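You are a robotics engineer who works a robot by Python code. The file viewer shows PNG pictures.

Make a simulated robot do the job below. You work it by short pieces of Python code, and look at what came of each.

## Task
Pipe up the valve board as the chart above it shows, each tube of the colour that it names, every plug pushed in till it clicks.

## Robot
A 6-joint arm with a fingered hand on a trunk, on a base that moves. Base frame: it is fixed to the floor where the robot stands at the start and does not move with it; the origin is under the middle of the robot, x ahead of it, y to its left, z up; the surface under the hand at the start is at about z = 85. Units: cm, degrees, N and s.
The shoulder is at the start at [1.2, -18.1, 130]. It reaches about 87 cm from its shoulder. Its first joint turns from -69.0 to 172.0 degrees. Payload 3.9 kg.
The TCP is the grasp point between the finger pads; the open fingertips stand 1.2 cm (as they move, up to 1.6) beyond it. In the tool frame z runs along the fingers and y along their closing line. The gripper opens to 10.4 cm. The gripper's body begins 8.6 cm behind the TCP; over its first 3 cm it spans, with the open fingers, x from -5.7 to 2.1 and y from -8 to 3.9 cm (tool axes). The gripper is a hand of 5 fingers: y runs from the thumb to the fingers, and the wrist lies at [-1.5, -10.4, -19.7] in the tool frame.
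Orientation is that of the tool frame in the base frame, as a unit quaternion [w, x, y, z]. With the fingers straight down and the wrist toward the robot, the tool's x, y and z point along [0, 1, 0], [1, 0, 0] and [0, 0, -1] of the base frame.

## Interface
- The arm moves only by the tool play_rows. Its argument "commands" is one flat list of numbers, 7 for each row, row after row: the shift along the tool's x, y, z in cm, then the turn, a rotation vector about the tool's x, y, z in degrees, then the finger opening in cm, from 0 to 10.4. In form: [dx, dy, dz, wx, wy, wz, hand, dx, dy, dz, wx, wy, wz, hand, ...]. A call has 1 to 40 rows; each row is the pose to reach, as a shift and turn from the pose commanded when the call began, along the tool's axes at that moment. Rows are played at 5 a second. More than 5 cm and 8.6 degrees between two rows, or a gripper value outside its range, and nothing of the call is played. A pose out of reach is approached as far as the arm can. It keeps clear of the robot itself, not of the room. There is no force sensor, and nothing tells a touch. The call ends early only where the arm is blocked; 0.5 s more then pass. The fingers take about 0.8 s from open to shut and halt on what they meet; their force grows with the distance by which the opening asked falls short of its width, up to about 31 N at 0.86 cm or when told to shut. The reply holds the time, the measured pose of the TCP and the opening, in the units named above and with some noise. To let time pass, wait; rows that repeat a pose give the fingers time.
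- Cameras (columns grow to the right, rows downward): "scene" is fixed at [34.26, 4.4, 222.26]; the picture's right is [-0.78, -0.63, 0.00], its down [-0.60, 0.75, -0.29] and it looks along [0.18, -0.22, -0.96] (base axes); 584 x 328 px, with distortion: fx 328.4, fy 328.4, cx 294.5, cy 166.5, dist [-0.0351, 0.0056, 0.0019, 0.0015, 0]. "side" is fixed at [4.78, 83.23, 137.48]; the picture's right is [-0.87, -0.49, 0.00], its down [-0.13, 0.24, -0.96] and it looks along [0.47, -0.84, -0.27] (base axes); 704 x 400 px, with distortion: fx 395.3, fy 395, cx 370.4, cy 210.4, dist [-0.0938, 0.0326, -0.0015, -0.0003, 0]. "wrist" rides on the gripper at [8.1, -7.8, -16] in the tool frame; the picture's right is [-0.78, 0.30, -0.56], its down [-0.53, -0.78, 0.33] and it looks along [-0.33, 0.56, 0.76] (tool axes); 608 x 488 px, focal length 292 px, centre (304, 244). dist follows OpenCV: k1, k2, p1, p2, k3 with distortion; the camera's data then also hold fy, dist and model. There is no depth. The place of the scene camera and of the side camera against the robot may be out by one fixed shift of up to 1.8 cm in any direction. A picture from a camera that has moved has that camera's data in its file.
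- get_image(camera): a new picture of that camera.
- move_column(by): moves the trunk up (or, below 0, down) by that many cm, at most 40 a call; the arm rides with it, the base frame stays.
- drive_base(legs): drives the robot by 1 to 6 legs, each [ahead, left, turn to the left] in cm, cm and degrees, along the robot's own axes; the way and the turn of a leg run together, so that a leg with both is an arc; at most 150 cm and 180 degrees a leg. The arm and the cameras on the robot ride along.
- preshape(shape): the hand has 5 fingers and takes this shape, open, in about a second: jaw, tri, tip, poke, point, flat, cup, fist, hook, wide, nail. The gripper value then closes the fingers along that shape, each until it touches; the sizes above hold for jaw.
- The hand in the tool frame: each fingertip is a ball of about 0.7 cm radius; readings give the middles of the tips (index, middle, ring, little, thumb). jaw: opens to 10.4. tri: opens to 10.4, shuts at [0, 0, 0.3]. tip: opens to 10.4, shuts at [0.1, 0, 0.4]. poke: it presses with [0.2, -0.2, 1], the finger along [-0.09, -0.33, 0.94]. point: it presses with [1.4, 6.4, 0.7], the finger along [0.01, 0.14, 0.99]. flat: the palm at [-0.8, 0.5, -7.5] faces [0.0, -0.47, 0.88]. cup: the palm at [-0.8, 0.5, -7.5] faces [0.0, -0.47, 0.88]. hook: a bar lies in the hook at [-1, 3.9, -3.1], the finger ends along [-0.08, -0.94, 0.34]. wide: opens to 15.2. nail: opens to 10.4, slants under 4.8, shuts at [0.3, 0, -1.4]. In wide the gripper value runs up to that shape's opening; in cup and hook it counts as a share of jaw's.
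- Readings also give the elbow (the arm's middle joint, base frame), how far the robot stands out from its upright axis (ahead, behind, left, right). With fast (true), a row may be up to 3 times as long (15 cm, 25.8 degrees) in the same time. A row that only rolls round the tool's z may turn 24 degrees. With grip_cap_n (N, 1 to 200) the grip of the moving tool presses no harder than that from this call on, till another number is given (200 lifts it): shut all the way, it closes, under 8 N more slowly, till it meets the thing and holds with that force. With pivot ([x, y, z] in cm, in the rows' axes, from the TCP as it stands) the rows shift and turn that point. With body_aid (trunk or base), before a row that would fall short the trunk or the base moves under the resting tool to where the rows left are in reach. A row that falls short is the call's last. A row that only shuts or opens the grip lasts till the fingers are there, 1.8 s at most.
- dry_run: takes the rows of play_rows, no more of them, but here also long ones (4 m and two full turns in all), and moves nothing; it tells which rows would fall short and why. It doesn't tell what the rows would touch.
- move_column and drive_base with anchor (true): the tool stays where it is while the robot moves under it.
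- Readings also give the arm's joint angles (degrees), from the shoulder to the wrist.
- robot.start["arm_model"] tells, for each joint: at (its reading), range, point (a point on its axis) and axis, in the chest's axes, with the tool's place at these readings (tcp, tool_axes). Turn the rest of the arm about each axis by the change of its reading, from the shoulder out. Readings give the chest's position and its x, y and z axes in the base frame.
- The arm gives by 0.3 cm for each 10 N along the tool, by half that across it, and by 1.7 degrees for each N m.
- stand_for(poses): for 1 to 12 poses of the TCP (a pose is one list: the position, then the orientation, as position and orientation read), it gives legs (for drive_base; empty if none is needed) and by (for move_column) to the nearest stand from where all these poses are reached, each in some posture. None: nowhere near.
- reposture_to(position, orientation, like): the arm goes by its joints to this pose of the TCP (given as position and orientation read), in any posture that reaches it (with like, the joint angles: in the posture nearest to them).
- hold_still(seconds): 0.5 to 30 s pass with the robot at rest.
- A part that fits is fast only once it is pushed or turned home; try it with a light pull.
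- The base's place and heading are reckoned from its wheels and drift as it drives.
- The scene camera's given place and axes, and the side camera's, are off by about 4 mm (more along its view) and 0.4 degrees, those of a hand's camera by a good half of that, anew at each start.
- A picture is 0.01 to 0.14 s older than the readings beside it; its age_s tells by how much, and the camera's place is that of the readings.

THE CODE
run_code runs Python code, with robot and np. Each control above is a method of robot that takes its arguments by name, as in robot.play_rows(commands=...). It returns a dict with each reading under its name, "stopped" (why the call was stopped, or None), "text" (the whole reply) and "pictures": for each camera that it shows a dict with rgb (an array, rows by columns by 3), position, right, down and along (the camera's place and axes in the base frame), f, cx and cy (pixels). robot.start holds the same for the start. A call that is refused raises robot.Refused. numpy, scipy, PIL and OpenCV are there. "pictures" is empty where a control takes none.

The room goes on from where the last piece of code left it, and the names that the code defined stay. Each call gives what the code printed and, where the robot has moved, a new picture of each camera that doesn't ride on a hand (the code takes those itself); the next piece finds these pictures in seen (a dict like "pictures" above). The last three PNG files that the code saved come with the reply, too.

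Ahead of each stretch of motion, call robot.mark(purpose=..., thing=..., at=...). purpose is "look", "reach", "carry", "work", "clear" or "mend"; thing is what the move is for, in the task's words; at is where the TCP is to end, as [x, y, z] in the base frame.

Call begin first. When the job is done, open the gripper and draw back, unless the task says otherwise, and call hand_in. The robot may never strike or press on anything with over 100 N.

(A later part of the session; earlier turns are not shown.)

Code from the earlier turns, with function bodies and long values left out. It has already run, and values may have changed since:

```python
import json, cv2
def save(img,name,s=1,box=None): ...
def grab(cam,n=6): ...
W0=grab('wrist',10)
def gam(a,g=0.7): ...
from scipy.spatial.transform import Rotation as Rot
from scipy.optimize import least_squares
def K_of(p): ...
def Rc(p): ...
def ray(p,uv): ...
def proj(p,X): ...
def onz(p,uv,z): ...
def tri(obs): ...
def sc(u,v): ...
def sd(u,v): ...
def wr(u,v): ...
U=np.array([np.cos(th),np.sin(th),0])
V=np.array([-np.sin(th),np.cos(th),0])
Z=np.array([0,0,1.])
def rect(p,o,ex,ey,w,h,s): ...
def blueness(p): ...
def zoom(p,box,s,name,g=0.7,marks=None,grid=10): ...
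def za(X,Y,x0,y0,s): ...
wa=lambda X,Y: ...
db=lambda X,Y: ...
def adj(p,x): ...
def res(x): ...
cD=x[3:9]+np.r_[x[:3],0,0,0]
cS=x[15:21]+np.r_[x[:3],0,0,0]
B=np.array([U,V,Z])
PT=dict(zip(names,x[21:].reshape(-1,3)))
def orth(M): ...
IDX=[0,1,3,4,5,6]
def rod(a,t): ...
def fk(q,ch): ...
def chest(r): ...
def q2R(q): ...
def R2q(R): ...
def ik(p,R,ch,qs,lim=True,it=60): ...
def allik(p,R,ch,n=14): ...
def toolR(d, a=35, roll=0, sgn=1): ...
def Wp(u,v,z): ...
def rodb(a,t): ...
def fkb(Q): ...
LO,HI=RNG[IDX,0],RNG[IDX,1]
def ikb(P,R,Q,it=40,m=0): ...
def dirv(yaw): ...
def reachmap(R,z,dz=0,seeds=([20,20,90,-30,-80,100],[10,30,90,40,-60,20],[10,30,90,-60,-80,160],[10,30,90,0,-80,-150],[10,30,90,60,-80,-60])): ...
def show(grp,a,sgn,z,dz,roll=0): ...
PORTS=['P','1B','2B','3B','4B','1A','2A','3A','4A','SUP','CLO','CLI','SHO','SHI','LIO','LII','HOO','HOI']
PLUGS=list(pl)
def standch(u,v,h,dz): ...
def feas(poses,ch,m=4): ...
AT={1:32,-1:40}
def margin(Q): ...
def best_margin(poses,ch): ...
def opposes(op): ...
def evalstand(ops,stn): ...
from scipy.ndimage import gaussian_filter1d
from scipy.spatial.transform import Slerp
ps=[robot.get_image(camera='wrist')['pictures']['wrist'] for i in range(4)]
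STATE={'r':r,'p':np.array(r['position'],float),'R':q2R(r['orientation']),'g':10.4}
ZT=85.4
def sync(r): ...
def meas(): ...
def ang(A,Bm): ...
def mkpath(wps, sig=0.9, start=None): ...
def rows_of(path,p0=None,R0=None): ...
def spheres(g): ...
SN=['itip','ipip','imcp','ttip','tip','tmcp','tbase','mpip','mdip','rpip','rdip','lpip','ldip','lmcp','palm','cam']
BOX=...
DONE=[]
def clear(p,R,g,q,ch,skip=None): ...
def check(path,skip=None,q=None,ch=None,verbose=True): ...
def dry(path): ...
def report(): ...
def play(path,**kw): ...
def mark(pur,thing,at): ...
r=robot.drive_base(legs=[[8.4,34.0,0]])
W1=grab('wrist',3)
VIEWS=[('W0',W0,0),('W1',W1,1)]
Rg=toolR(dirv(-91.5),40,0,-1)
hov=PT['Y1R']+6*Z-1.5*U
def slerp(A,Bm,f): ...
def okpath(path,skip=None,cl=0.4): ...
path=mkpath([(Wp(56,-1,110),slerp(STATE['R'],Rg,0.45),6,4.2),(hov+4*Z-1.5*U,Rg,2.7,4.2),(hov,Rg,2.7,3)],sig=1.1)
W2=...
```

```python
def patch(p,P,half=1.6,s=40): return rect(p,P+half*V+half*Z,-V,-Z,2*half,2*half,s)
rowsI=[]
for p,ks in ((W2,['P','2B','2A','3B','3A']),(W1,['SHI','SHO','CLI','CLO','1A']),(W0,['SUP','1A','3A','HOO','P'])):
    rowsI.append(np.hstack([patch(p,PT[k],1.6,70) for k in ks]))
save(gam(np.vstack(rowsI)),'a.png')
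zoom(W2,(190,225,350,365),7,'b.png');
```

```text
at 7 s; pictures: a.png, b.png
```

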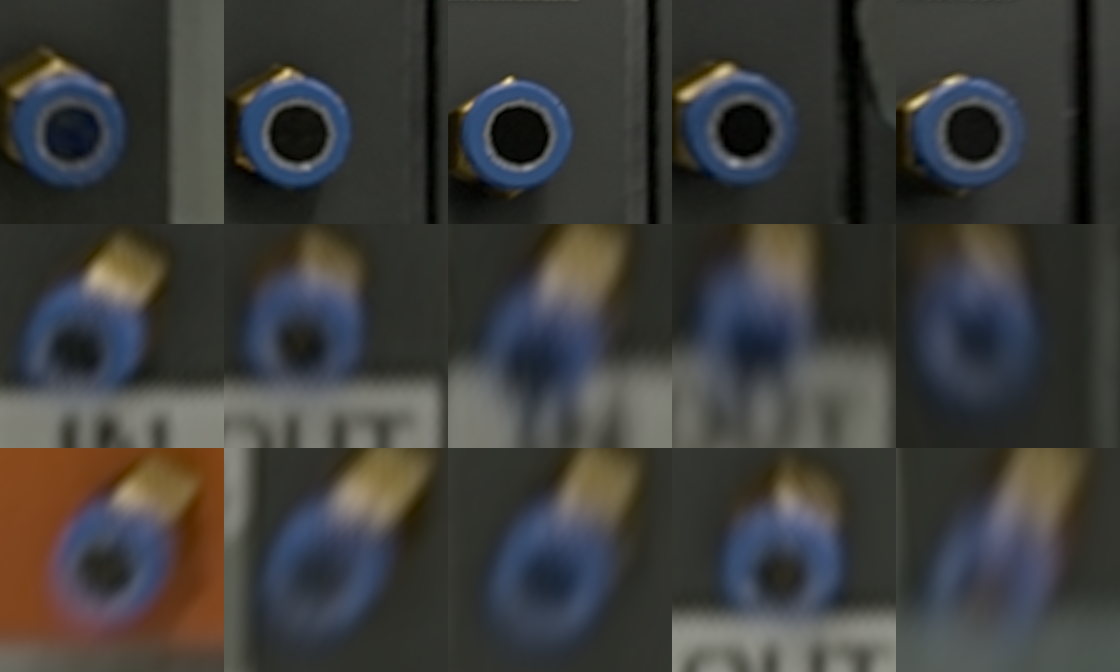

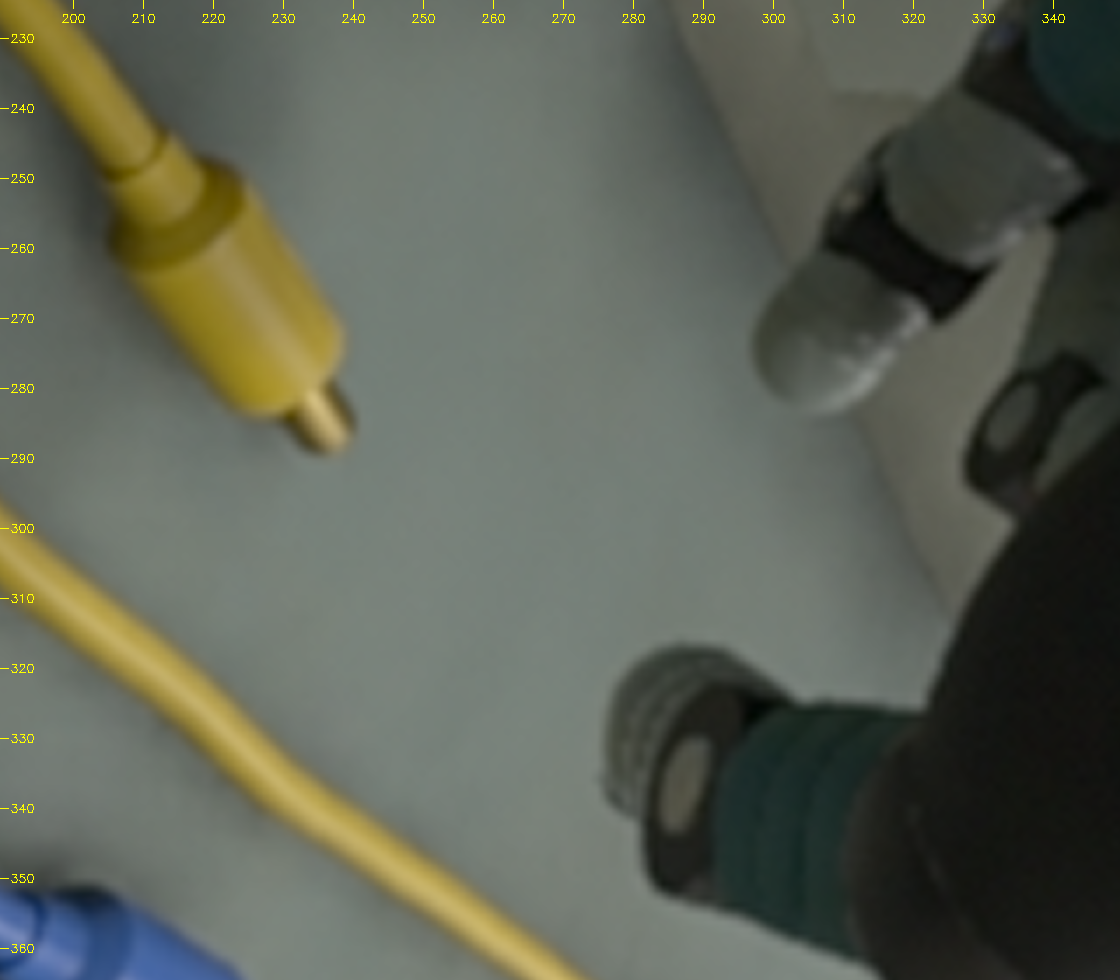

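```python
from scipy.special import erf
from scipy.optimize import minimize
pm,Rm=meas(); CAMP=Rm.T@(W2['position']-pm); CAMR=Rc(W2)@Rm; print(CAMP,CAMR)
HE=np.zeros(6); SO={0:np.zeros(3),1:np.zeros(3)}; STAND=1
CEN=Wp(67,0,0)
def s2w(so):  # odometry frame -> board world
    R=rod(Z,np.radians(so[2])); return R,CEN-R@CEN+np.r_[so[:2],0]
def cam(p,sid=None,he=None,so=None):
    he=HE if he is None else he; so=SO[STAND if sid is None else sid] if so is None else so
    R=Rc(p); pos=np.array(p['position'])+R.T@he[:3]; R=Rot.from_rotvec(np.radians(he[3:])).as_matrix()@R
    Rs,ts=s2w(so); q=dict(p); q['position']=Rs@pos+ts; q['right'],q['down'],q['along']=R@Rs.T; return q
def toolcam(p=None,he=None):
    q=dict(f=291.8,cx=304.,cy=244.,position=CAMP,right=CAMR[0],down=CAMR[1],along=CAMR[2],rgb=None if p is None else p['rgb']); return cam(q,he=he,so=np.zeros(3))
def pj(c,X):
    Y=(np.atleast_2d(X)-c['position'])@np.array([c['right'],c['down'],c['along']]).T; return Y[:,:2]/Y[:,2:]*c['f']+[c['cx'],c['cy']]
def pixrays(c,uv):
    d=np.c_[(uv-[c['cx'],c['cy']])/c['f'],np.ones(len(uv))]@np.array([c['right'],c['down'],c['along']]); return d
def det_port(c,P,srch=0.7):
    uv=pj(c,P)[0]; dist=(P-c['position'])@c['along']
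    if dist<3 or not(8<uv[0]<600 and 8<uv[1]<480): return None
    rp=int(1.9*c['f']/dist*1.3)+3; x0,y0=int(uv[0])-rp,int(uv[1])-rp
    gx,gy=np.meshgrid(np.arange(max(x0,0),min(x0+2*rp+1,608)),np.arange(max(y0,0),min(y0+2*rp+1,488))); I=c['rgb'][gy,gx].reshape(-1,3)
    def pl_(du,dv):
        d=pixrays(c,np.c_[gx.ravel()+du,gy.ravel()+dv]); X=c['position']+d*(((P-c['position'])@U)/(d@U))[:,None]-P; return np.c_[X@V,X@Z]
    A=pl_(0,0); Ax=pl_(1,0)-A; Ay=pl_(0,1)-A
    def cls(o,k):
        D=A[k]-o; rr=np.linalg.norm(D,axis=1)+1e-6; n=D/rr[:,None]; sg=0.85*np.hypot((Ax[k]*n).sum(1),(Ay[k]*n).sum(1))*1.414
        f=[.5-.5*erf((rr-a)/sg) for a in (.40,.52,.75)]; return np.c_[f[0],f[1]-f[0],f[2]-f[1],1-f[2]],rr
    bl=np.clip((I[:,2]-np.maximum(I[:,0],I[:,1]))/(I.max(1)+15),0,.4); best=(-9,None); k=np.linalg.norm(A,axis=1)<srch+1.1
    if k.sum()<20: return None
    lum=I.mean(1)
    for a in np.arange(-srch,srch+.01,.1):
        for b in np.arange(-srch,srch+.01,.1):
            rr=np.linalg.norm(A[k]-[a,b],axis=1); m1=(rr>.48)&(rr<.75); m0=rr<.35; m2=(rr>.9)&(rr<1.1)
            if m1.sum()<3 or m0.sum()<1 or m2.sum()<1: continue
            s=bl[k][m1].mean()-.4*bl[k][m0].mean()-.5*bl[k][m2].mean()+.25*(lum[k][m1].mean()-lum[k][m0].mean())/(lum[k][m1].mean()+10)
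            if s>best[0]: best=(s,np.array([a,b]))
    if best[0]<0.1: return None
    o=best[1]
    for it in range(2):
        k=np.linalg.norm(A-o,axis=1)<0.68
        if k.sum()<12: return None
        def f(o):
            F=cls(o,k)[0]; F=np.c_[F[:,:3],F[:,3]*0.3]; co=np.linalg.solve(F.T@F+0.02*np.eye(4),F.T@I[k]+0.02*I[k].mean(0)); return (F@co-I[k]).ravel()
        s=least_squares(f,o,diff_step=None,x_scale=.1,loss='soft_l1',f_scale=10); o=s.x
    q=1-np.var(s.fun)/np.mean(np.var(I[k],axis=0))
    return pj(c,P+o[0]*V+o[1]*Z)[0],o,q,int(k.sum()),best[0]
def member(rgb,col):
    R,G,Bl=rgb[...,0],rgb[...,1],rgb[...,2]; m=rgb.max(-1)+12
    if col=='Y': return np.clip((((R+G)/2-Bl)/m-.10)/.45,0,1)
    if col=='B': return np.clip(((Bl-np.maximum(R,G))/m-.0)/.3,0,1)
    return np.clip(((R-np.maximum(G,Bl))/m-.02)/.45,0,1)
PR,PH,PINL,PINR=0.8,1.4,1.7,0.35
CA=np.linspace(0,2*np.pi,28,endpoint=False)
def hull(c,P,d,secs):
    e1=np.cross(d,[.3,.5,.81]); e1/=np.linalg.norm(e1); e2=np.cross(d,e1); ring=np.cos(CA)[:,None]*e1+np.sin(CA)[:,None]*e2
    pts=pj(c,np.vstack([P+s*d+rr*ring for s,rr in secs])); i=cv2.convexHull(pts.astype(np.float32),returnPoints=False)[:,0]; return pts[i]
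def sdf(H,uv):
    E=np.roll(H,-1,0)-H; L=np.linalg.norm(E,axis=1); k=L>1e-3; N=np.c_[E[:,1],-E[:,0]][k]/L[k,None]; H=H[k]
    if ((H.mean(0)-H)*N).sum(1).mean()>0: N=-N
    return (uv@N.T-(H*N).sum(1)).max(1)
def parts(c,P,d): return [hull(c,P,d,s) for s in ([(-PH,PR-.06),(-PH+.06,PR),(PH-.06,PR),(PH,PR-.06)],[(-PH-.9,.45),(-PH,.45)],[(PH,PINR),(PH+PINL-.25,PINR),(PH+PINL-.08,.25),(PH+PINL,.15)],[(-PH-3.5,.36),(-PH-.9,.33)])]
def plugres(c,col,P0,d0,occ=None,band=4.5):
    Hs=parts(c,P0,d0); al=np.vstack(Hs[:3]); lo=np.maximum(al.min(0)-8,0).astype(int); hi=np.minimum(al.max(0)+8,[607,487]).astype(int)
    gx,gy=np.meshgrid(np.arange(lo[0],hi[0]+1),np.arange(lo[1],hi[1]+1)); uv=np.c_[gx.ravel(),gy.ravel()].astype(float)
    s=[sdf(H,uv) for H in Hs]; un=np.minimum(s[0],s[1]); k=(np.abs(un)<band)&((s[3]>3)|(s[0]<1))
    if col=='Y': k&=(s[2]>2.5)|(s[0]<-2)
    if occ is not None: k&=~occ(uv)
    uv=uv[k]; m=member(c['rgb'][uv[:,1].astype(int),uv[:,0].astype(int)],col)
    def f(P,d,off=0,c=c):
        Hs=parts(c,P,d); un=np.minimum(sdf(Hs[0],uv),sdf(Hs[1],uv)); return (.5-.5*erf((un-off)/1.5))-m
    return f,uv
def ydir(yaw,pit=0): return dirv(yaw)*np.cos(np.radians(pit))+Z*np.sin(np.radians(pit))
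def fit_table(cs,col,P,yaw,z=None,occ=None):
    xx=np.r_[P,yaw,0.]
    if z is not None: xx[2]=z
    for band in (14,8,4):
        fs=[plugres(c,col,xx[:3],ydir(xx[3]),occ,band*min(1,max(.4,22/np.linalg.norm(c['position']-xx[:3]))))[0] for c in cs]
        def F(y): return np.concatenate([f(y[:3],ydir(y[3]),y[4]) for f in fs]+[[y[4]*(20 if band>4 else 4),0 if z is None else (y[2]-z)*200]])
        y0=xx.copy(); s=least_squares(lambda e:F(y0+(e-1)),np.ones(5),diff_step=2e-3,x_scale=[.1,.1,.1,2,.3],loss='soft_l1',f_scale=.4,max_nfev=30); xx=y0+s.x-1
    return xx[:3],xx[3],xx[4],np.sqrt(np.mean(s.fun**2))
def overlay(c,P,d,s=7,half=45,extra=None,ctr=None,g=0.7):
    m=pj(c,P)[0] if ctr is None else ctr; x0,y0=int(m[0]-half),int(m[1]-half); im=zoom(c,(x0,y0,x0+2*half,y0+2*half),s,None,g=g,grid=20)
    for H in parts(c,P,d)[:3]+(extra or []): cv2.polylines(im,[np.round((((H-[x0,y0])+.5)*s-.5)*16).astype(np.int32)],True,(255,0,255),1,cv2.LINE_AA,4)
    return im
POBS=[]
def addports(nm,p,sid,ks=None,srch=.8,minq=.6):
    c=cam(p,sid); out=[]
    for k in ks or PORTS:
        if k in DONE: continue
        d=det_port(c,PT[k],srch)
        if d and d[2]>minq and d[4]>.2: POBS.append((nm,p,sid,k,d[0],d[3])); out.append('%s(%.2f,%.2f q%.2f n%d)'%(k,*d[1],d[2],d[3]))
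    print(nm,' '.join(out))
for nm,p,sid in VIEWS: addports(nm,p,sid)
print('index tip',pj(toolcam(),np.array(STATE['r']['fingertips'][0])),'thumb',pj(toolcam(),np.array(STATE['r']['fingertips'][4])))
```

```text
[  8.01  -7.84 -16.02] [[-0.78  0.3  -0.56]
 [-0.53 -0.78  0.33]
 [-0.33  0.56  0.76]]
W0 1A(0.24,-0.21 q0.85 n49) 2A(0.21,-0.23 q0.85 n50) 3A(0.18,-0.30 q0.85 n45) 4A(0.17,-0.28 q0.85 n41) SUP(0.00,-0.00 q0.63 n92) CLO(0.39,-0.44 q0.71 n49) HOO(0.05,-0.20 q0.87 n72)
W1 CLI(0.33,-0.38 q0.76 n39) SHO(0.48,-0.11 q0.87 n73) SHI(0.50,-0.20 q0.88 n88)
W2 P(0.57,-0.31 q0.93 n371) 2B(0.55,-0.31 q0.92 n773) 3B(0.57,-0.26 q0.90 n380) 2A(0.58,-0.32 q0.91 n1176) 3A(0.50,-0.30 q0.95 n527)
index tip [[304.1  273.76]] thumb [[284.87 327.2 ]]
at 7 s; pictures: none, as the robot has not moved
```

```python
def colof(k): return k[0]
GOBS=[]
YAW={k:(90 if k[-1]=='L' else -90) for k in PLUGS}; YAW['Y1L']=84
vis={'W0':['Y1R','Y2R','B1R','B2R','Y3R','RR','Y4R'],'W1':['Y1L','Y2L','B2L','B3L','RR','Y3R','Y2R','Y1R'],'W2':['Y1R','B1R']}
ims=[]
for nm,p,sid in VIEWS:
    for k in vis[nm]:
        c=cam(p,sid); P,yw,off,e=fit_table([c],colof(k),PT[k],YAW[k],86.2); GOBS.append((nm,p,sid,k,pj(c,P)[0])); print(nm,k,B@P,'%.1f %.2f %.2f'%(yw,off,e))
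        ims.append(cv2.resize(overlay(c,P,ydir(yw),6,20 if nm!='W2' else 34),(260,260)))
ims+=[ims[0]*0]*(18-len(ims)); save(np.vstack([np.hstack(ims[i:i+6]) for i in (0,6,12)]),'a.png')
```

```text
W0 Y1R [ 62.32 -12.34  86.2 ] -95.1 0.23 0.15
W0 Y2R [ 59.32 -37.47  86.2 ] -89.3 0.30 0.16
W0 B1R [ 55.83 -16.16  86.2 ] -89.5 0.17 0.19
W0 B2R [ 53.31 -54.87  86.2 ] -88.7 0.21 0.18
W0 Y3R [ 48.1  -25.07  86.2 ] -89.7 0.33 0.17
W0 RR [ 45.08 -16.68  86.2 ] -89.6 0.13 0.15
W0 Y4R [ 41.61 -33.94  86.2 ] -90.1 0.36 0.17
W1 Y1L [67.04 46.93 86.2 ] 85.2 0.53 0.20
W1 Y2L [59.22 21.89 86.2 ] 89.8 0.46 0.19
W1 B2L [52.38  4.49 86.2 ] 90.6 0.17 0.18
W1 B3L [35.95  5.69 86.2 ] 90.5 0.24 0.19
W1 RR [ 45.09 -16.46  86.2 ] -90.1 0.05 0.15
W1 Y3R [ 48.09 -24.8   86.2 ] -89.6 0.21 0.15
W1 Y2R [ 59.27 -37.26  86.2 ] -89.2 0.10 0.12
W1 Y1R [ 62.35 -12.06  86.2 ] -94.2 0.20 0.15
W2 Y1R [ 62.34 -11.83  86.2 ] -93.7 -0.24 0.09
W2 B1R [ 55.93 -15.67  86.2 ] -89.6 -0.33 0.14
at 7 s; pictures: a.png
```

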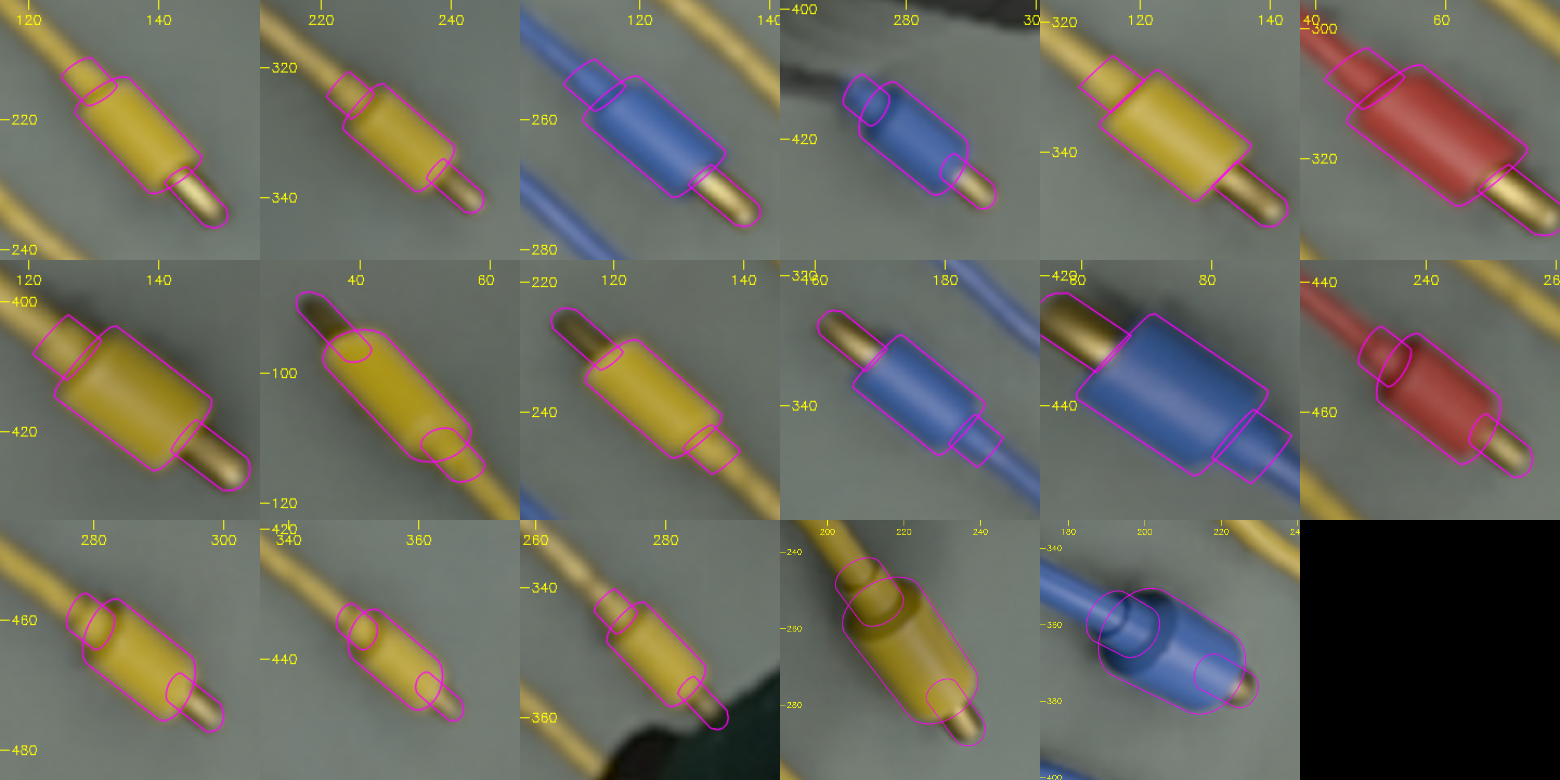

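```python
PR=0.77
TOBS=[(np.array([0.0,2.0,0.38]),np.array([307.3,273.5]),1.2)]
def board(b):
    yaw,u0,vc,sp,zA,zB,zP,zS,a1,a2,zl,zh=b[:12]; Ub=rod(Z,np.radians(yaw))@U; Vb=np.cross(Z,Ub); o=Wp(u0,vc,0); d={}
    f=lambda v,z:o+v*Vb+z*Z
    for i in range(4): d['%dA'%(i+1)]=f((1.5-i)*sp,zA); d['%dB'%(i+1)]=f((1.5-i)*sp,zB)
    d.update(P=f(0,zP),SUP=f(0,zS),CLO=f(a1,zl),CLI=f(a2,zl),SHO=f(a1,zh),SHI=f(a2,zh),LIO=f(-a1,zl),LII=f(-a2,zl),HOO=f(-a1,zh),HOI=f(-a2,zh))
    for i,k in enumerate(PORTS[9:]): d[k]=d[k]+B.T@b[12+3*i:15+3*i]
    return d,Ub
BP0=np.r_[0,67.2,-4.7,4.53,101.8,97.3,92.6,112.5,17.4,32.3,98,113,np.zeros(27)]; BP=BP0.copy()
BPS=np.r_[1,2,2,.2,1,1,1,1,.5,.5,1,1,np.tile([.05,.06,.06],9)]; BPS[12]=.4
from scipy.sparse import lil_matrix
ZP=86.2; VP={}
def bundle(verbose=True):
    global HE,BP,ZP,UB
    vn=list(dict.fromkeys([o[0] for o in POBS+GOBS])); vinfo={o[0]:(o[1],o[2]) for o in POBS+GOBS}; gk=list(dict.fromkeys(o[3] for o in GOBS)); sids=[s for s in SO if s!=0]
    n1=6+len(BP); n2=n1+3*len(sids); n3=n2+1+2*len(gk)
    x0=np.r_[HE,BP,np.concatenate([SO[s] for s in sids]),ZP,np.concatenate([PT[k][:2] for k in gk]),np.concatenate([VP.get(v,np.zeros(6)) for v in vn])]
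    po={v:[o for o in POBS if o[0]==v] for v in vn}; go={v:[o for o in GOBS if o[0]==v] for v in vn}
    def unpack(x):
        so={0:np.zeros(3)}; so.update({s:x[n1+3*i:n1+3*i+3] for i,s in enumerate(sids)}); G={k:np.r_[x[n2+1+2*i:n2+3+2*i],x[n2]] for i,k in enumerate(gk)}
        return x[:6],board(x[6:n1])[0],so,G
    def vres(v,he,d,so,G,e):
        c=cam(vinfo[v][0],he=he+e,so=so[vinfo[v][1]]); r=[e[:3]/.03,e[3:]/.08]
        if po[v]: r.append(((pj(c,np.array([d[o[3]] for o in po[v]]))-np.array([o[4] for o in po[v]]))/np.array([.25 if o[5]>150 else .4 for o in po[v]])[:,None]).ravel())
        if go[v]: r.append(((pj(c,np.array([G[o[3]] for o in go[v]]))-np.array([o[4] for o in go[v]]))/.35).ravel())
        return np.concatenate(r)
    def F(x):
        he,d,so,G=unpack(x); r=[he[:3]/.2,he[3:]/.25,(x[6:n1]-BP0)/BPS,x[n1:n2]/np.tile([1.5,1.5,1],len(sids))]
        tc=toolcam(he=he); r+=[(pj(tc,a)[0]-b)/s for a,b,s in TOBS]
        return np.concatenate(r+[vres(v,he,d,so,G,x[n3+6*i:n3+6*i+6]) for i,v in enumerate(vn)])
    f0=F(x0); he,d,so,G=unpack(x0); ls=[len(vres(v,he,d,so,G,np.zeros(6))) for v in vn]; Sp=lil_matrix((len(f0),len(x0))); Sp[:,:n3]=1; i0=len(f0)-sum(ls)
    for i,l in enumerate(ls): Sp[i0:i0+l,n3+6*i:n3+6*i+6]=1; i0+=l
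    from scipy.optimize._numdiff import approx_derivative,group_columns
    Sp=Sp.tocsr(); grp=group_columns(Sp); x=x0.copy()
    for it in range(5):
        f=F(x); J=approx_derivative(F,x,method='2-point',abs_step=1e-4,f0=f,sparsity=(Sp,grp)).toarray(); w=1/np.sqrt(1+(f/2.5)**2); H=(J*w[:,None]).T@J; x=x-np.linalg.solve(H,J.T@(w*f))
    sd_=np.sqrt(np.diag(np.linalg.inv(H))); he,d,so,G=unpack(x); HE=he.copy(); BP=x[6:n1].copy(); ZP=x[n2]; SO.update(so); PT.update(d); PT.update(G); UB=board(BP)[1]
    for i,v in enumerate(vn): VP[v]=x[n3+6*i:n3+6*i+6]
    if verbose:
        print('rms %.2f'%np.sqrt(np.mean(F(x)**2)),'HE',HE,'sd',sd_[:6]); print('board',BP[:13],'\n   sd',sd_[6:19]); print('SO',{k:np.round(v,2).tolist() for k,v in SO.items()},'ZP %.2f +-%.2f'%(ZP,sd_[n2]))
        print('views',{v:round(float(np.sqrt(np.mean(vres(v,he,d,so,G,VP[v])**2))),1) for v in vn[-6:]})
bundle()
def w2o(P,R=None):
    Rs,ts=s2w(SO[STAND]); return Rs.T@(P-ts) if R is None else (Rs.T@(P-ts),Rs.T@R)
def o2w(p,R):
    Rs,ts=s2w(SO[STAND]); return Rs@p+ts,Rs@R
P,yw,off,e=fit_table([cam(W2)],'Y',PT['Y1R'],-94,ZP); print(B@P,yw,off,e,B@w2o(P))
print(pj(toolcam(),TOBS[0][0]))
```

```text
rms 0.21 HE [-0.2   0.04  0.08 -0.05 -0.05 -0.07] sd [0.09 0.09 0.14 0.12 0.14 0.14]
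board [  0.27  67.25  -4.39   4.62 101.5   96.97  92.23 112.21  17.57  32.62  97.57 112.65   0.16] 
   sd [0.23 0.17 0.17 0.02 0.09 0.09 0.09 0.15 0.07 0.11 0.15 0.12 0.1 ]
SO {0: [0.0, 0.0, 0.0], 1: [-0.1, -0.07, 0.17]} ZP 85.85 +-0.11
views {'W0': 0.2, 'W1': 0.2, 'W2': 0.2}
[ 62.37 -12.15  85.85] -93.6667623993125 0.14601188865137305 0.07903700392933037 [ 62.42 -12.04  85.85]
[[306.68 273.52]]
at 7 s; pictures: none, as the robot has not moved
```

```python
G0=np.array([0.05,0,0.35]); ZT=85.08; BOX['table']=((29,88),(-64.5,55.5),(80,ZT))
def grasp_pose(P,yaw,s,dz=-0.03,back=0.0):
    R=toolR(dirv(yaw),AT[s],0,s); return w2o(P-back*dirv(yaw)+dz*Z-R@G0,R)
def resync(): sync(STATE['r'])
resync(); pg,Rg=grasp_pose(P,-91,-1)
path=mkpath([(pg+2.2*Z,Rg,2.7,2.5),(pg,Rg,2.7,1.2)],sig=0.7)
if okpath(path):
    play(path); print('to go',B@(pg-meas()[0]))
    W3=grab('wrist',3); save(overlay(cam(W3),P,dirv(yw),8,55),'a.png')
```

```text
rows 7 ikerr 0.01 margin 24 maxdq 5 clear (0.8, 'imcp', 'P', 4) q [21, 29, 60, -17, -49, 6]
t 9.3 uvz [ 62.09 -11.77  86.1 ] err [-0.33  0.09 -0.02] rot 0.1 grip 2.82 tips [0.0, 2.0, 0.38] [-0.06, -2.09, 0.3] q [19.4, 28.6, 0.0, 63.0, -17.0, -50.6, 6.5] stopped None
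to go [ 0.33 -0.09  0.02]
at 9 s; pictures: scene, side, a.png
```

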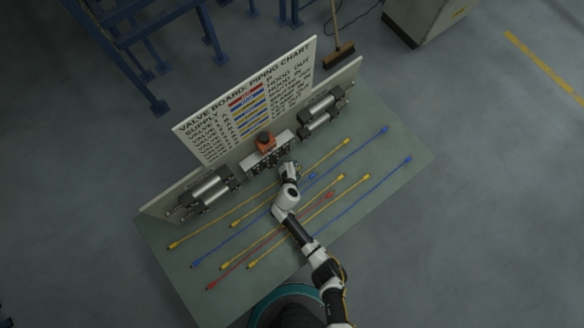

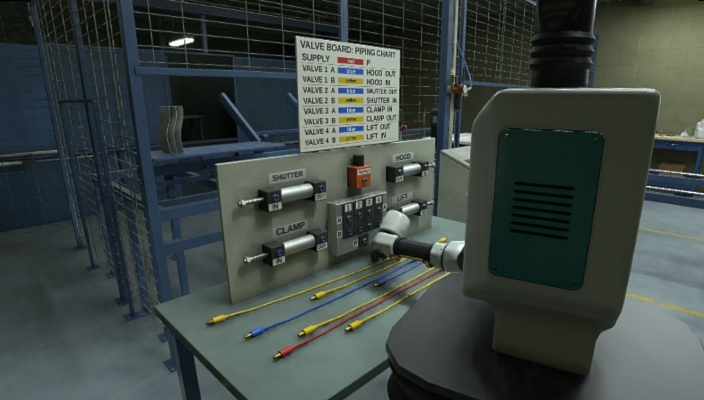

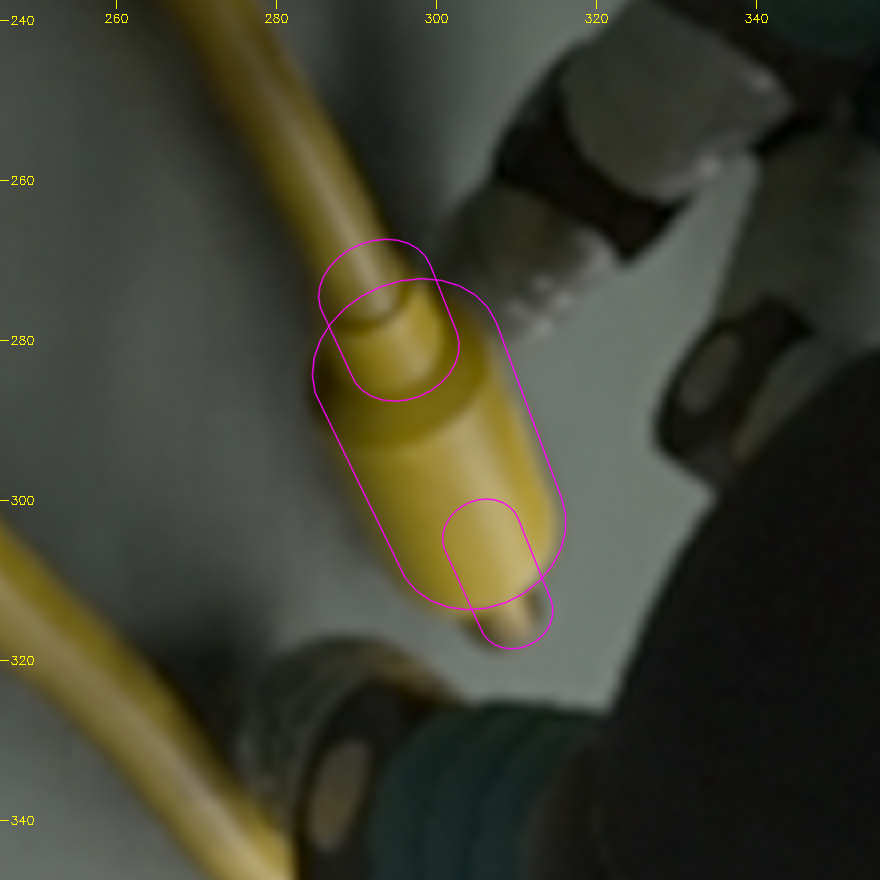

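```python
P3,yw3,off,e=fit_table([cam(W3)],'Y',P,yw,ZP); print(B@P3,yw3,off,e)
pg,Rg=grasp_pose(P3,-91,-1); d=pg-meas()[0]; d[2]=0.1; print(B@d)
p1=STATE['p']+d
play([(p1,STATE['R'],2.2),(p1,STATE['R'],0)])
W4=grab('wrist',3); save(overlay(cam(W4),P3,dirv(yw3),8,55),'a.png')
```

```text
[ 62.24 -11.98  85.85] -94.43246340278678 0.09997409430913273 0.0872937850407449
[0.21 0.08 0.1 ]
t 10.4 uvz [ 62.42 -11.7   86.17] err [-0.21  0.07 -0.05] rot 0.2 grip 1.69 tips [0.06, 1.16, 0.18] [0.06, -1.21, 0.15] q [20.2, 28.4, 0.0, 62.2, -17.2, -50.4, 6.3] stopped None
at 10 s; pictures: scene, side, a.png
```

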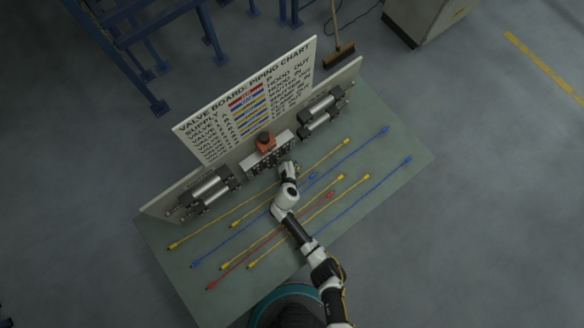

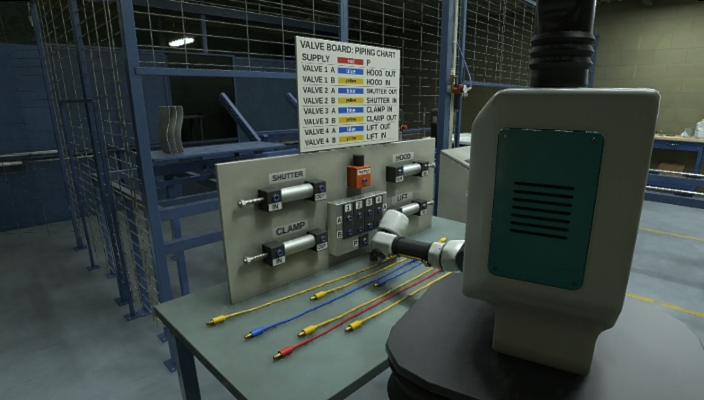

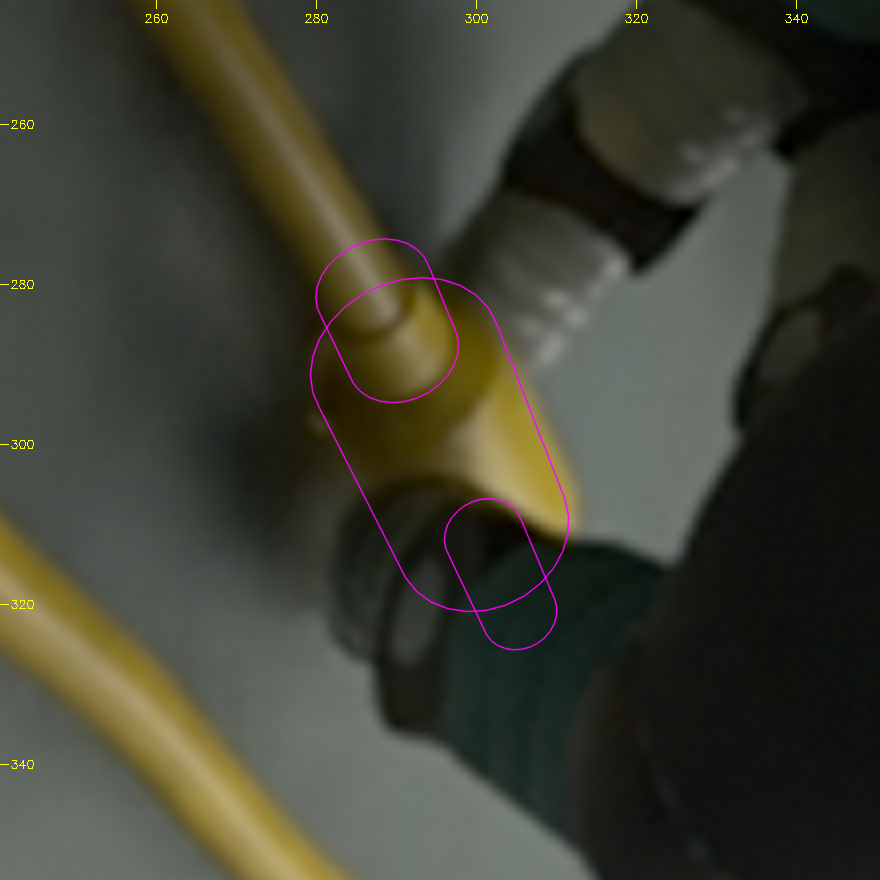

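```python
GOBS.append(('W3',W3,1,'Y1R',pj(cam(W3),P3)[0])); addports('W3',W3,1)
pm,Rm=o2w(*meas()); HOLD={'P':Rm.T@(P3-pm),'d':Rm.T@dirv(yw3),'col':'Y','s':-1}; print(HOLD)
def ins_pose(k,back,roll,off=(0,0),s=None):
    # tool pose (odometry frame) that puts the plug on the port's axis, its front face `back` cm before the mouth
    s=s or HOLD['s']; R=toolR(UB,AT[s],roll,s); dw=R@HOLD['d']; ax=np.cross(dw,UB); n=np.linalg.norm(ax)
    if n>1e-6: R=rod(ax/n,np.arcsin(n))@R
    return w2o(PT[k]-(PH+back)*UB+off[0]*V+off[1]*Z-R@HOLD['P'],R)
mark('carry','yellow tube to SHUTTER IN',ins_pose('SHI',0,15)[0])
pv,Rv=ins_pose('SHI',9,15,(-9,0))
p0,R0=STATE['p'],STATE['R']
path=mkpath([(p0+3*Z-0.7*U,R0,0,1.5),(p0+9*Z-5*U+3*V,slerp(R0,Rv,.12),0,3),(pv,Rv,0,3.6)],sig=1.0)
if okpath(path):
    play(path); W5=grab('wrist',4); save(gam(W5['rgb']),'a.png',2); save(overlay(toolcam(W5),HOLD['P'],HOLD['d'],8,50),'b.png')
```

```text
W3 P(-0.13,-0.02 q0.91 n569) 2B(-0.12,0.01 q0.86 n1353) 3B(-0.14,-0.00 q0.93 n573) 4A(-0.13,0.00 q0.95 n393)
{'P': array([ 0.07, -0.12,  0.36]), 'd': array([-0.77, -0.06,  0.64]), 'col': 'Y', 's': -1}
rows 20 ikerr 0.34 margin 21 maxdq 41 clear (0.6, 'imcp', 'P', 0) q [-29, 111, 115, 38, 17, 5]
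dry: would fall short: row 13, 14, 15, 16, 18, 19, 20 (row 13: the arm can't take that pose from this posture; short by 1.2 cm and 3.0 degrees; another posture of the arm reaches the last pose; with body_aid the robot looks for a place from which the rows are in reach)
fingertips at the last pose, as now
at 10 s; pictures: scene, side
```

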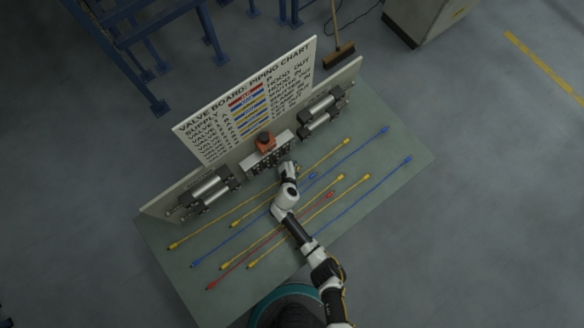

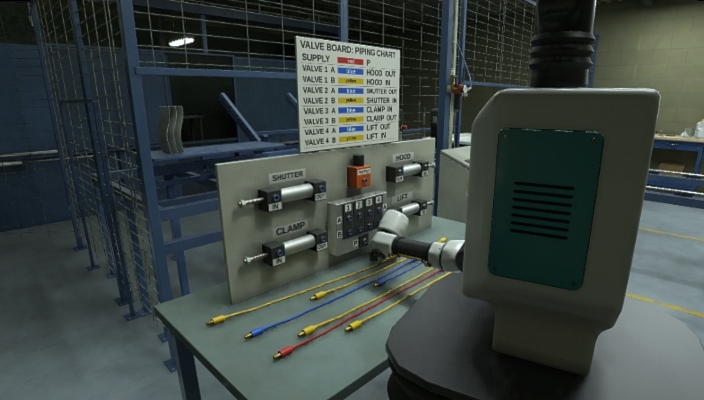

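```python
def margin(Q):
    return np.minimum(np.minimum(np.minimum(Q-LO,HI-Q)[...,[0,1,3,4,5]].min(-1),np.minimum((Q[...,2]-20)*0.6,HI[2]-Q[...,2])),np.minimum(85-Q[...,1],np.abs(Q[...,4])-5))
HANDPOLY=np.array([(608,300),(410,185),(375,192),(340,220),(296,262),(277,280),(277,325),(295,345),(340,380),(408,352),(425,415),(490,465),(490,488),(608,488)],np.float32)
def visible(Pw,p,R):
    pw,Rw=o2w(p,R); uv=pj(toolcam(),Rw.T@(Pw-pw))[0]
    return np.round(uv).astype(int).tolist(),round(min(-cv2.pointPolygonTest(HANDPOLY,(float(uv[0]),float(uv[1])),True),uv[0],uv[1],488-uv[1],608-uv[0]))
def solve(p,R,ch=None):
    m,Q=best_margin([(p,R)],ch or chest(STATE['r'])); q=np.zeros(7); q[IDX]=Q[0]; return q,m[0]
def jarc(a,b,v=3.8,bump=None,n=8,qa=None,g=None):
    ch=chest(STATE['r']); qa=solve(a[0],a[1])[0] if qa is None else qa; qb,m=solve(b[0],b[1]); out=[]
    ga=a[2]; gb=b[2]
    for f in np.arange(1,n)/n:
        p,R,_,_=fk(qa+(qb-qa)*f,ch)
        if bump is not None: p=p+np.array(bump)*np.sin(np.pi*f)
        out.append((p,R,ga+(gb-ga)*f,v))
    return out+[(b[0],b[1],gb,v)]
for roll in (0,15,30):
  for back,off in ((0,(0,0)),(3,(0,0)),(7,(-5,0)),(7,(-7,-3)),(6,(0,4)),(6,(-4,2)),(6,(-7,0))):
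    p,R=ins_pose('SHI',back,roll,off); q,m=solve(p,R); print(roll,back,off,round(m),np.round(q[IDX]).astype(int).tolist(),visible(PT['SHI'],p,R),visible(PT['CLI'],p,R)[1],visible(PT['SHO'],p,R)[1])
```

```text
0 0 (0, 0) 20 [44, 13, 100, 44, -95, -75] ([302, 310], -25) 132 -163
0 3 (0, 0) 17 [40, 14, 108, 44, -98, -72] ([310, 330], -21) 113 -142
0 7 (-5, 0) 23 [31, 30, 118, 58, -92, -64] ([334, 302], -55) 68 -9
0 7 (-7, -3) 27 [26, 35, 117, 62, -85, -66] ([369, 289], -70) 40 10
0 6 (0, 4) 11 [41, 15, 115, 47, -104, -65] ([275, 337], 9) 125 -88
0 6 (-4, 2) 18 [36, 26, 116, 56, -97, -64] ([310, 302], -33) 91 -16
0 6 (-7, 0) 26 [31, 34, 116, 62, -89, -65] ([338, 279], -41) 66 29
15 0 (0, 0) 34 [38, 22, 101, 61, -81, -70] ([302, 310], -25) 118 -207
15 3 (0, 0) 35 [33, 24, 109, 62, -80, -65] ([310, 330], -21) 136 -176
15 7 (-5, 0) 27 [23, 42, 117, 75, -69, -61] ([321, 301], -44) 93 -19
15 7 (-7, -3) 29 [18, 47, 115, 79, -63, -65] ([351, 282], -52) 63 18
15 6 (0, 4) 27 [34, 27, 117, 64, -83, -57] ([272, 348], 19) 125 -142
15 6 (-4, 2) 28 [29, 38, 116, 73, -74, -60] ([298, 306], -21) 118 -39
15 6 (-7, 0) 30 [24, 46, 114, 80, -67, -63] ([320, 279], -28) 91 22
30 0 (0, 0) 45 [33, 29, 99, 78, -65, -70] ([302, 310], -25) 98 -203
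30 3 (0, 0) 37 [27, 32, 107, 78, -63, -66] ([310, 330], -21) 102 -172
30 7 (-5, 0) 30 [16, 51, 114, 94, -49, -66] ([308, 304], -31) 116 -15
30 7 (-7, -3) 31 [12, 54, 111, 101, -45, -75] ([332, 279], -37) 83 36
30 6 (0, 4) 28 [26, 36, 116, 78, -62, -56] ([272, 360], 27) 78 -173
30 6 (-4, 2) 30 [21, 47, 114, 89, -54, -63] ([288, 313], -11) 129 -47
30 6 (-7, 0) 31 [17, 54, 111, 99, -49, -71] ([302, 282], -19) 116 26
at 10 s; pictures: none, as the robot has not moved
```

```python
ROLL=20
pv,Rv=ins_pose('SHI',4.5,ROLL,(0,3.5)); print(visible(PT['SHI'],pv,Rv))
p0,R0=STATE['p'],STATE['R']; a=(p0+7*Z-3.5*U+1*V,R0,0)
path=mkpath([(p0+2.5*Z-0.6*U,R0,0,1.5),a+(3,)]+jarc(a,(pv,Rv,0),3.5,bump=-5*U),sig=1.0)
if okpath(path):
    play(path); W5=grab('wrist',4); save(gam(W5['rgb']),'a.png',2); save(overlay(toolcam(W5),HOLD['P'],HOLD['d'],8,55),'b.png')
```

```text
([273, 344], 16)
rows 21 ikerr 0.01 margin 24 maxdq 8 clear (0.6, 'imcp', 'P', 0) q [33, 29, 113, 68, -77, -59]
t 15.1 uvz [ 60.96  28.37 116.33] err [-0.22  0.07 -0.16] rot 0.1 grip 1.47 tips [0.06, 1.16, 0.18] [-0.02, -1.06, 0.12] q [32.8, 28.1, 0.0, 114.1, 66.7, -77.3, -58.5] stopped None
at 15 s; pictures: scene, side, a.png, b.png
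```

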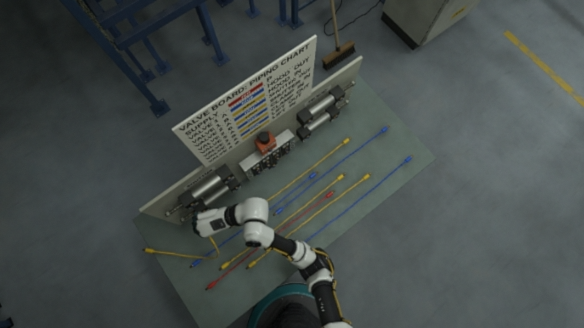

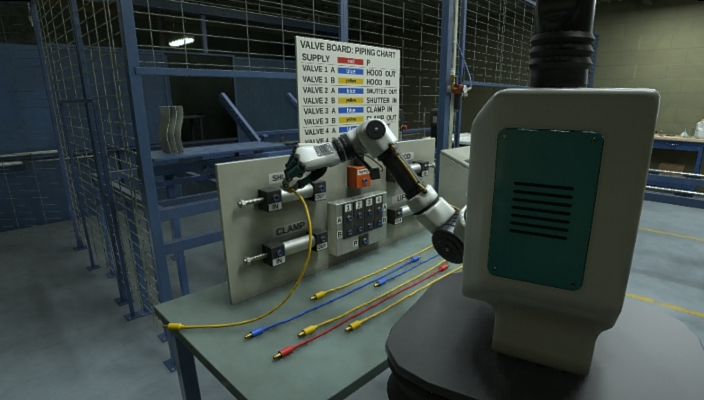

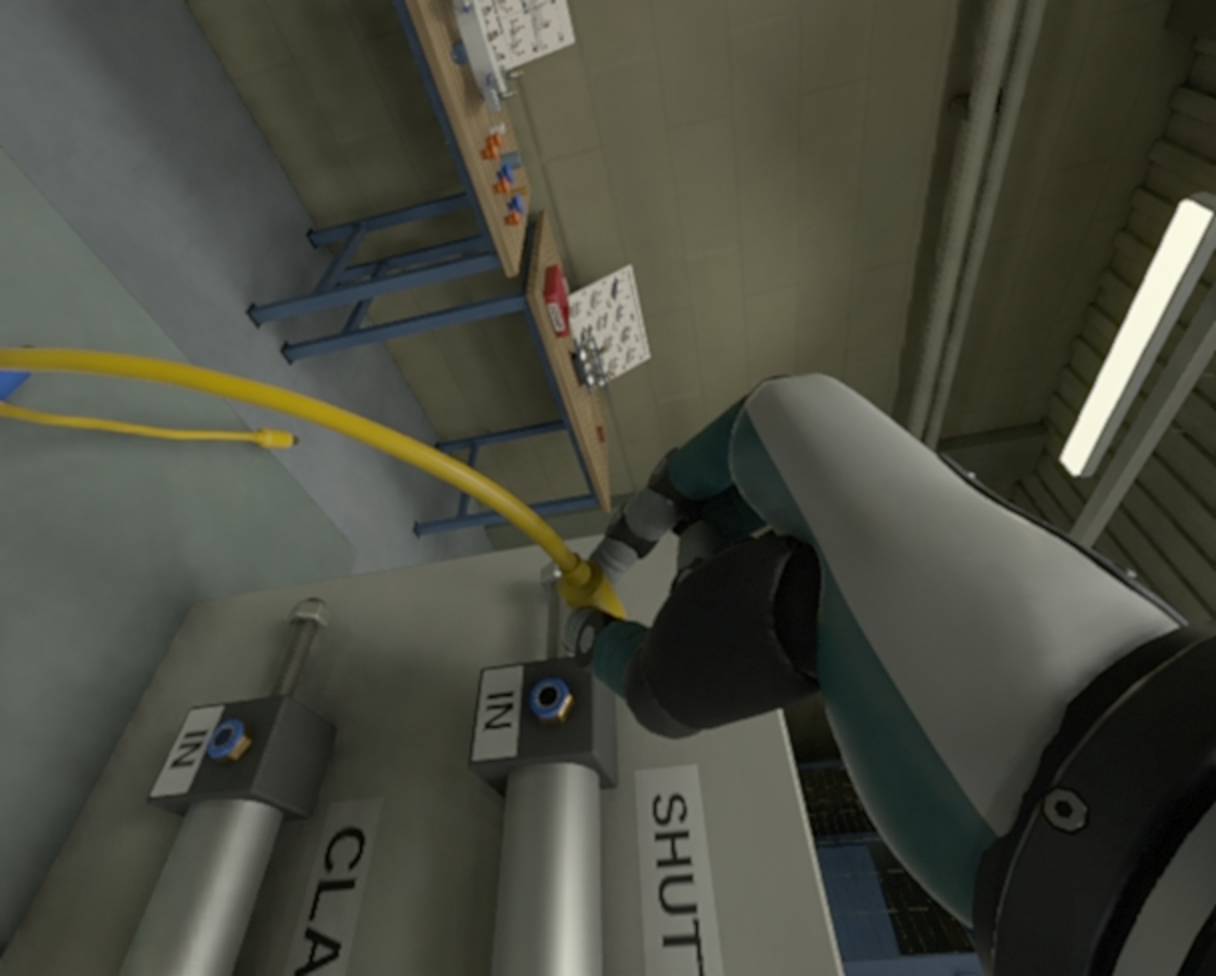

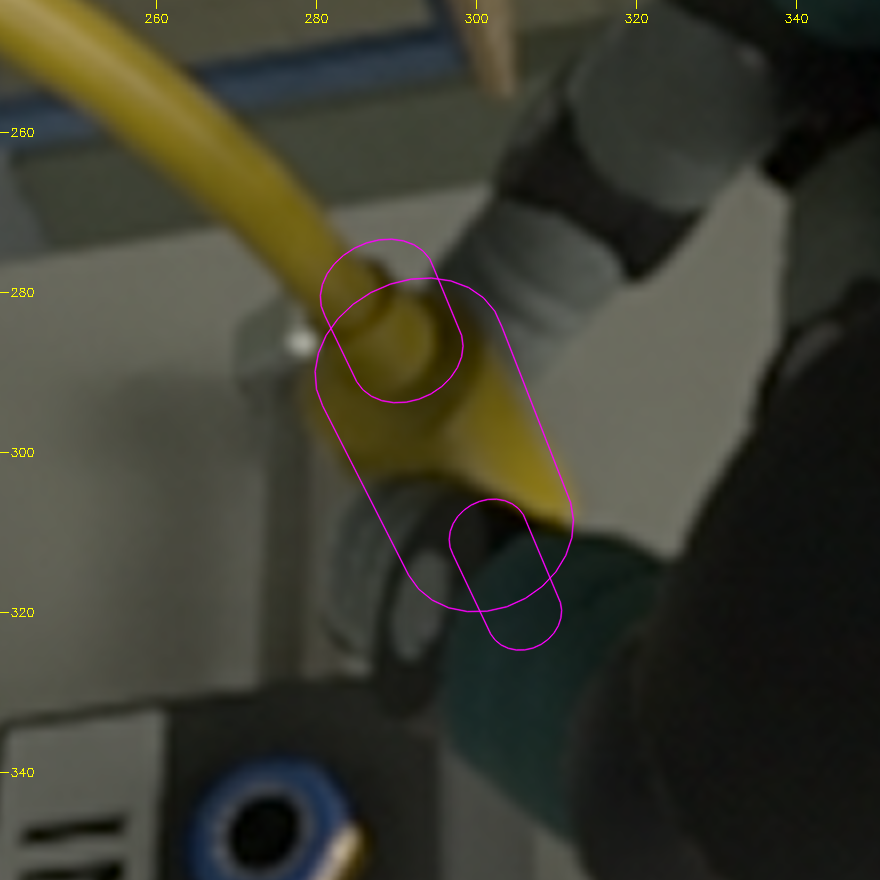

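```python
W5=grab('wrist',10); D5=grab('side',12); S5=grab('scene',8)
def stretch(p,box,gain=None,g=0.75):
    q=dict(p); x0,y0,x1,y1=box; m=np.percentile(p['rgb'][y0:y1,x0:x1].max(-1),97); q['rgb']=np.clip(p['rgb']*(gain or 235/m),0,255); return q
bx=(268,266,322,324)
zoom(stretch(W5,bx),bx,18,'a.png',grid=5)
Da=adj(D5,cD); pm,Rm=o2w(*meas()); Pw=pm+Rm@HOLD['P']; dw=Rm@HOLD['d']
mk=proj(Da,[Pw-PH*dw,Pw+PH*dw,Pw+(PH+PINL)*dw,PT['SHI'],PT['SHO'],PT['CLI']]); print(mk)
zoom(Da,(262,165,328,210),16,'b.png',marks=mk,grid=5)
save(gam(rect(adj(S5,cS),Wp(90,70,85.85),-V,-U,75,62,12)),'c.png')
addports('W5',W5,1); bundle()
```

```text
[[291.23 191.39]
 [284.27 189.6 ]
 [280.19 188.55]
 [274.3  199.69]
 [320.4  189.74]
 [278.31 255.56]]
W5 CLI(-0.39,-0.24 q0.89 n154) SHI(-0.33,-0.18 q0.93 n201)
rms 0.36 HE [-0.16  0.05  0.3   0.04 -0.13 -0.12] sd [0.08 0.07 0.06 0.11 0.1  0.09]
board [  0.14  67.4   -4.59   4.6  101.44  96.93  92.21 112.13  17.55  32.56  97.49 112.57   0.15] 
   sd [0.2  0.12 0.13 0.01 0.08 0.08 0.08 0.14 0.06 0.09 0.13 0.09 0.1 ]
SO {0: [0.0, 0.0, 0.0], 1: [0.02, -0.09, 0.1]} ZP 85.77 +-0.09
views {'W0': 0.2, 'W1': 0.2, 'W2': 0.5, 'W3': 0.6, 'W5': 0.2}
at 15 s; pictures: a.png, b.png, c.png
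```

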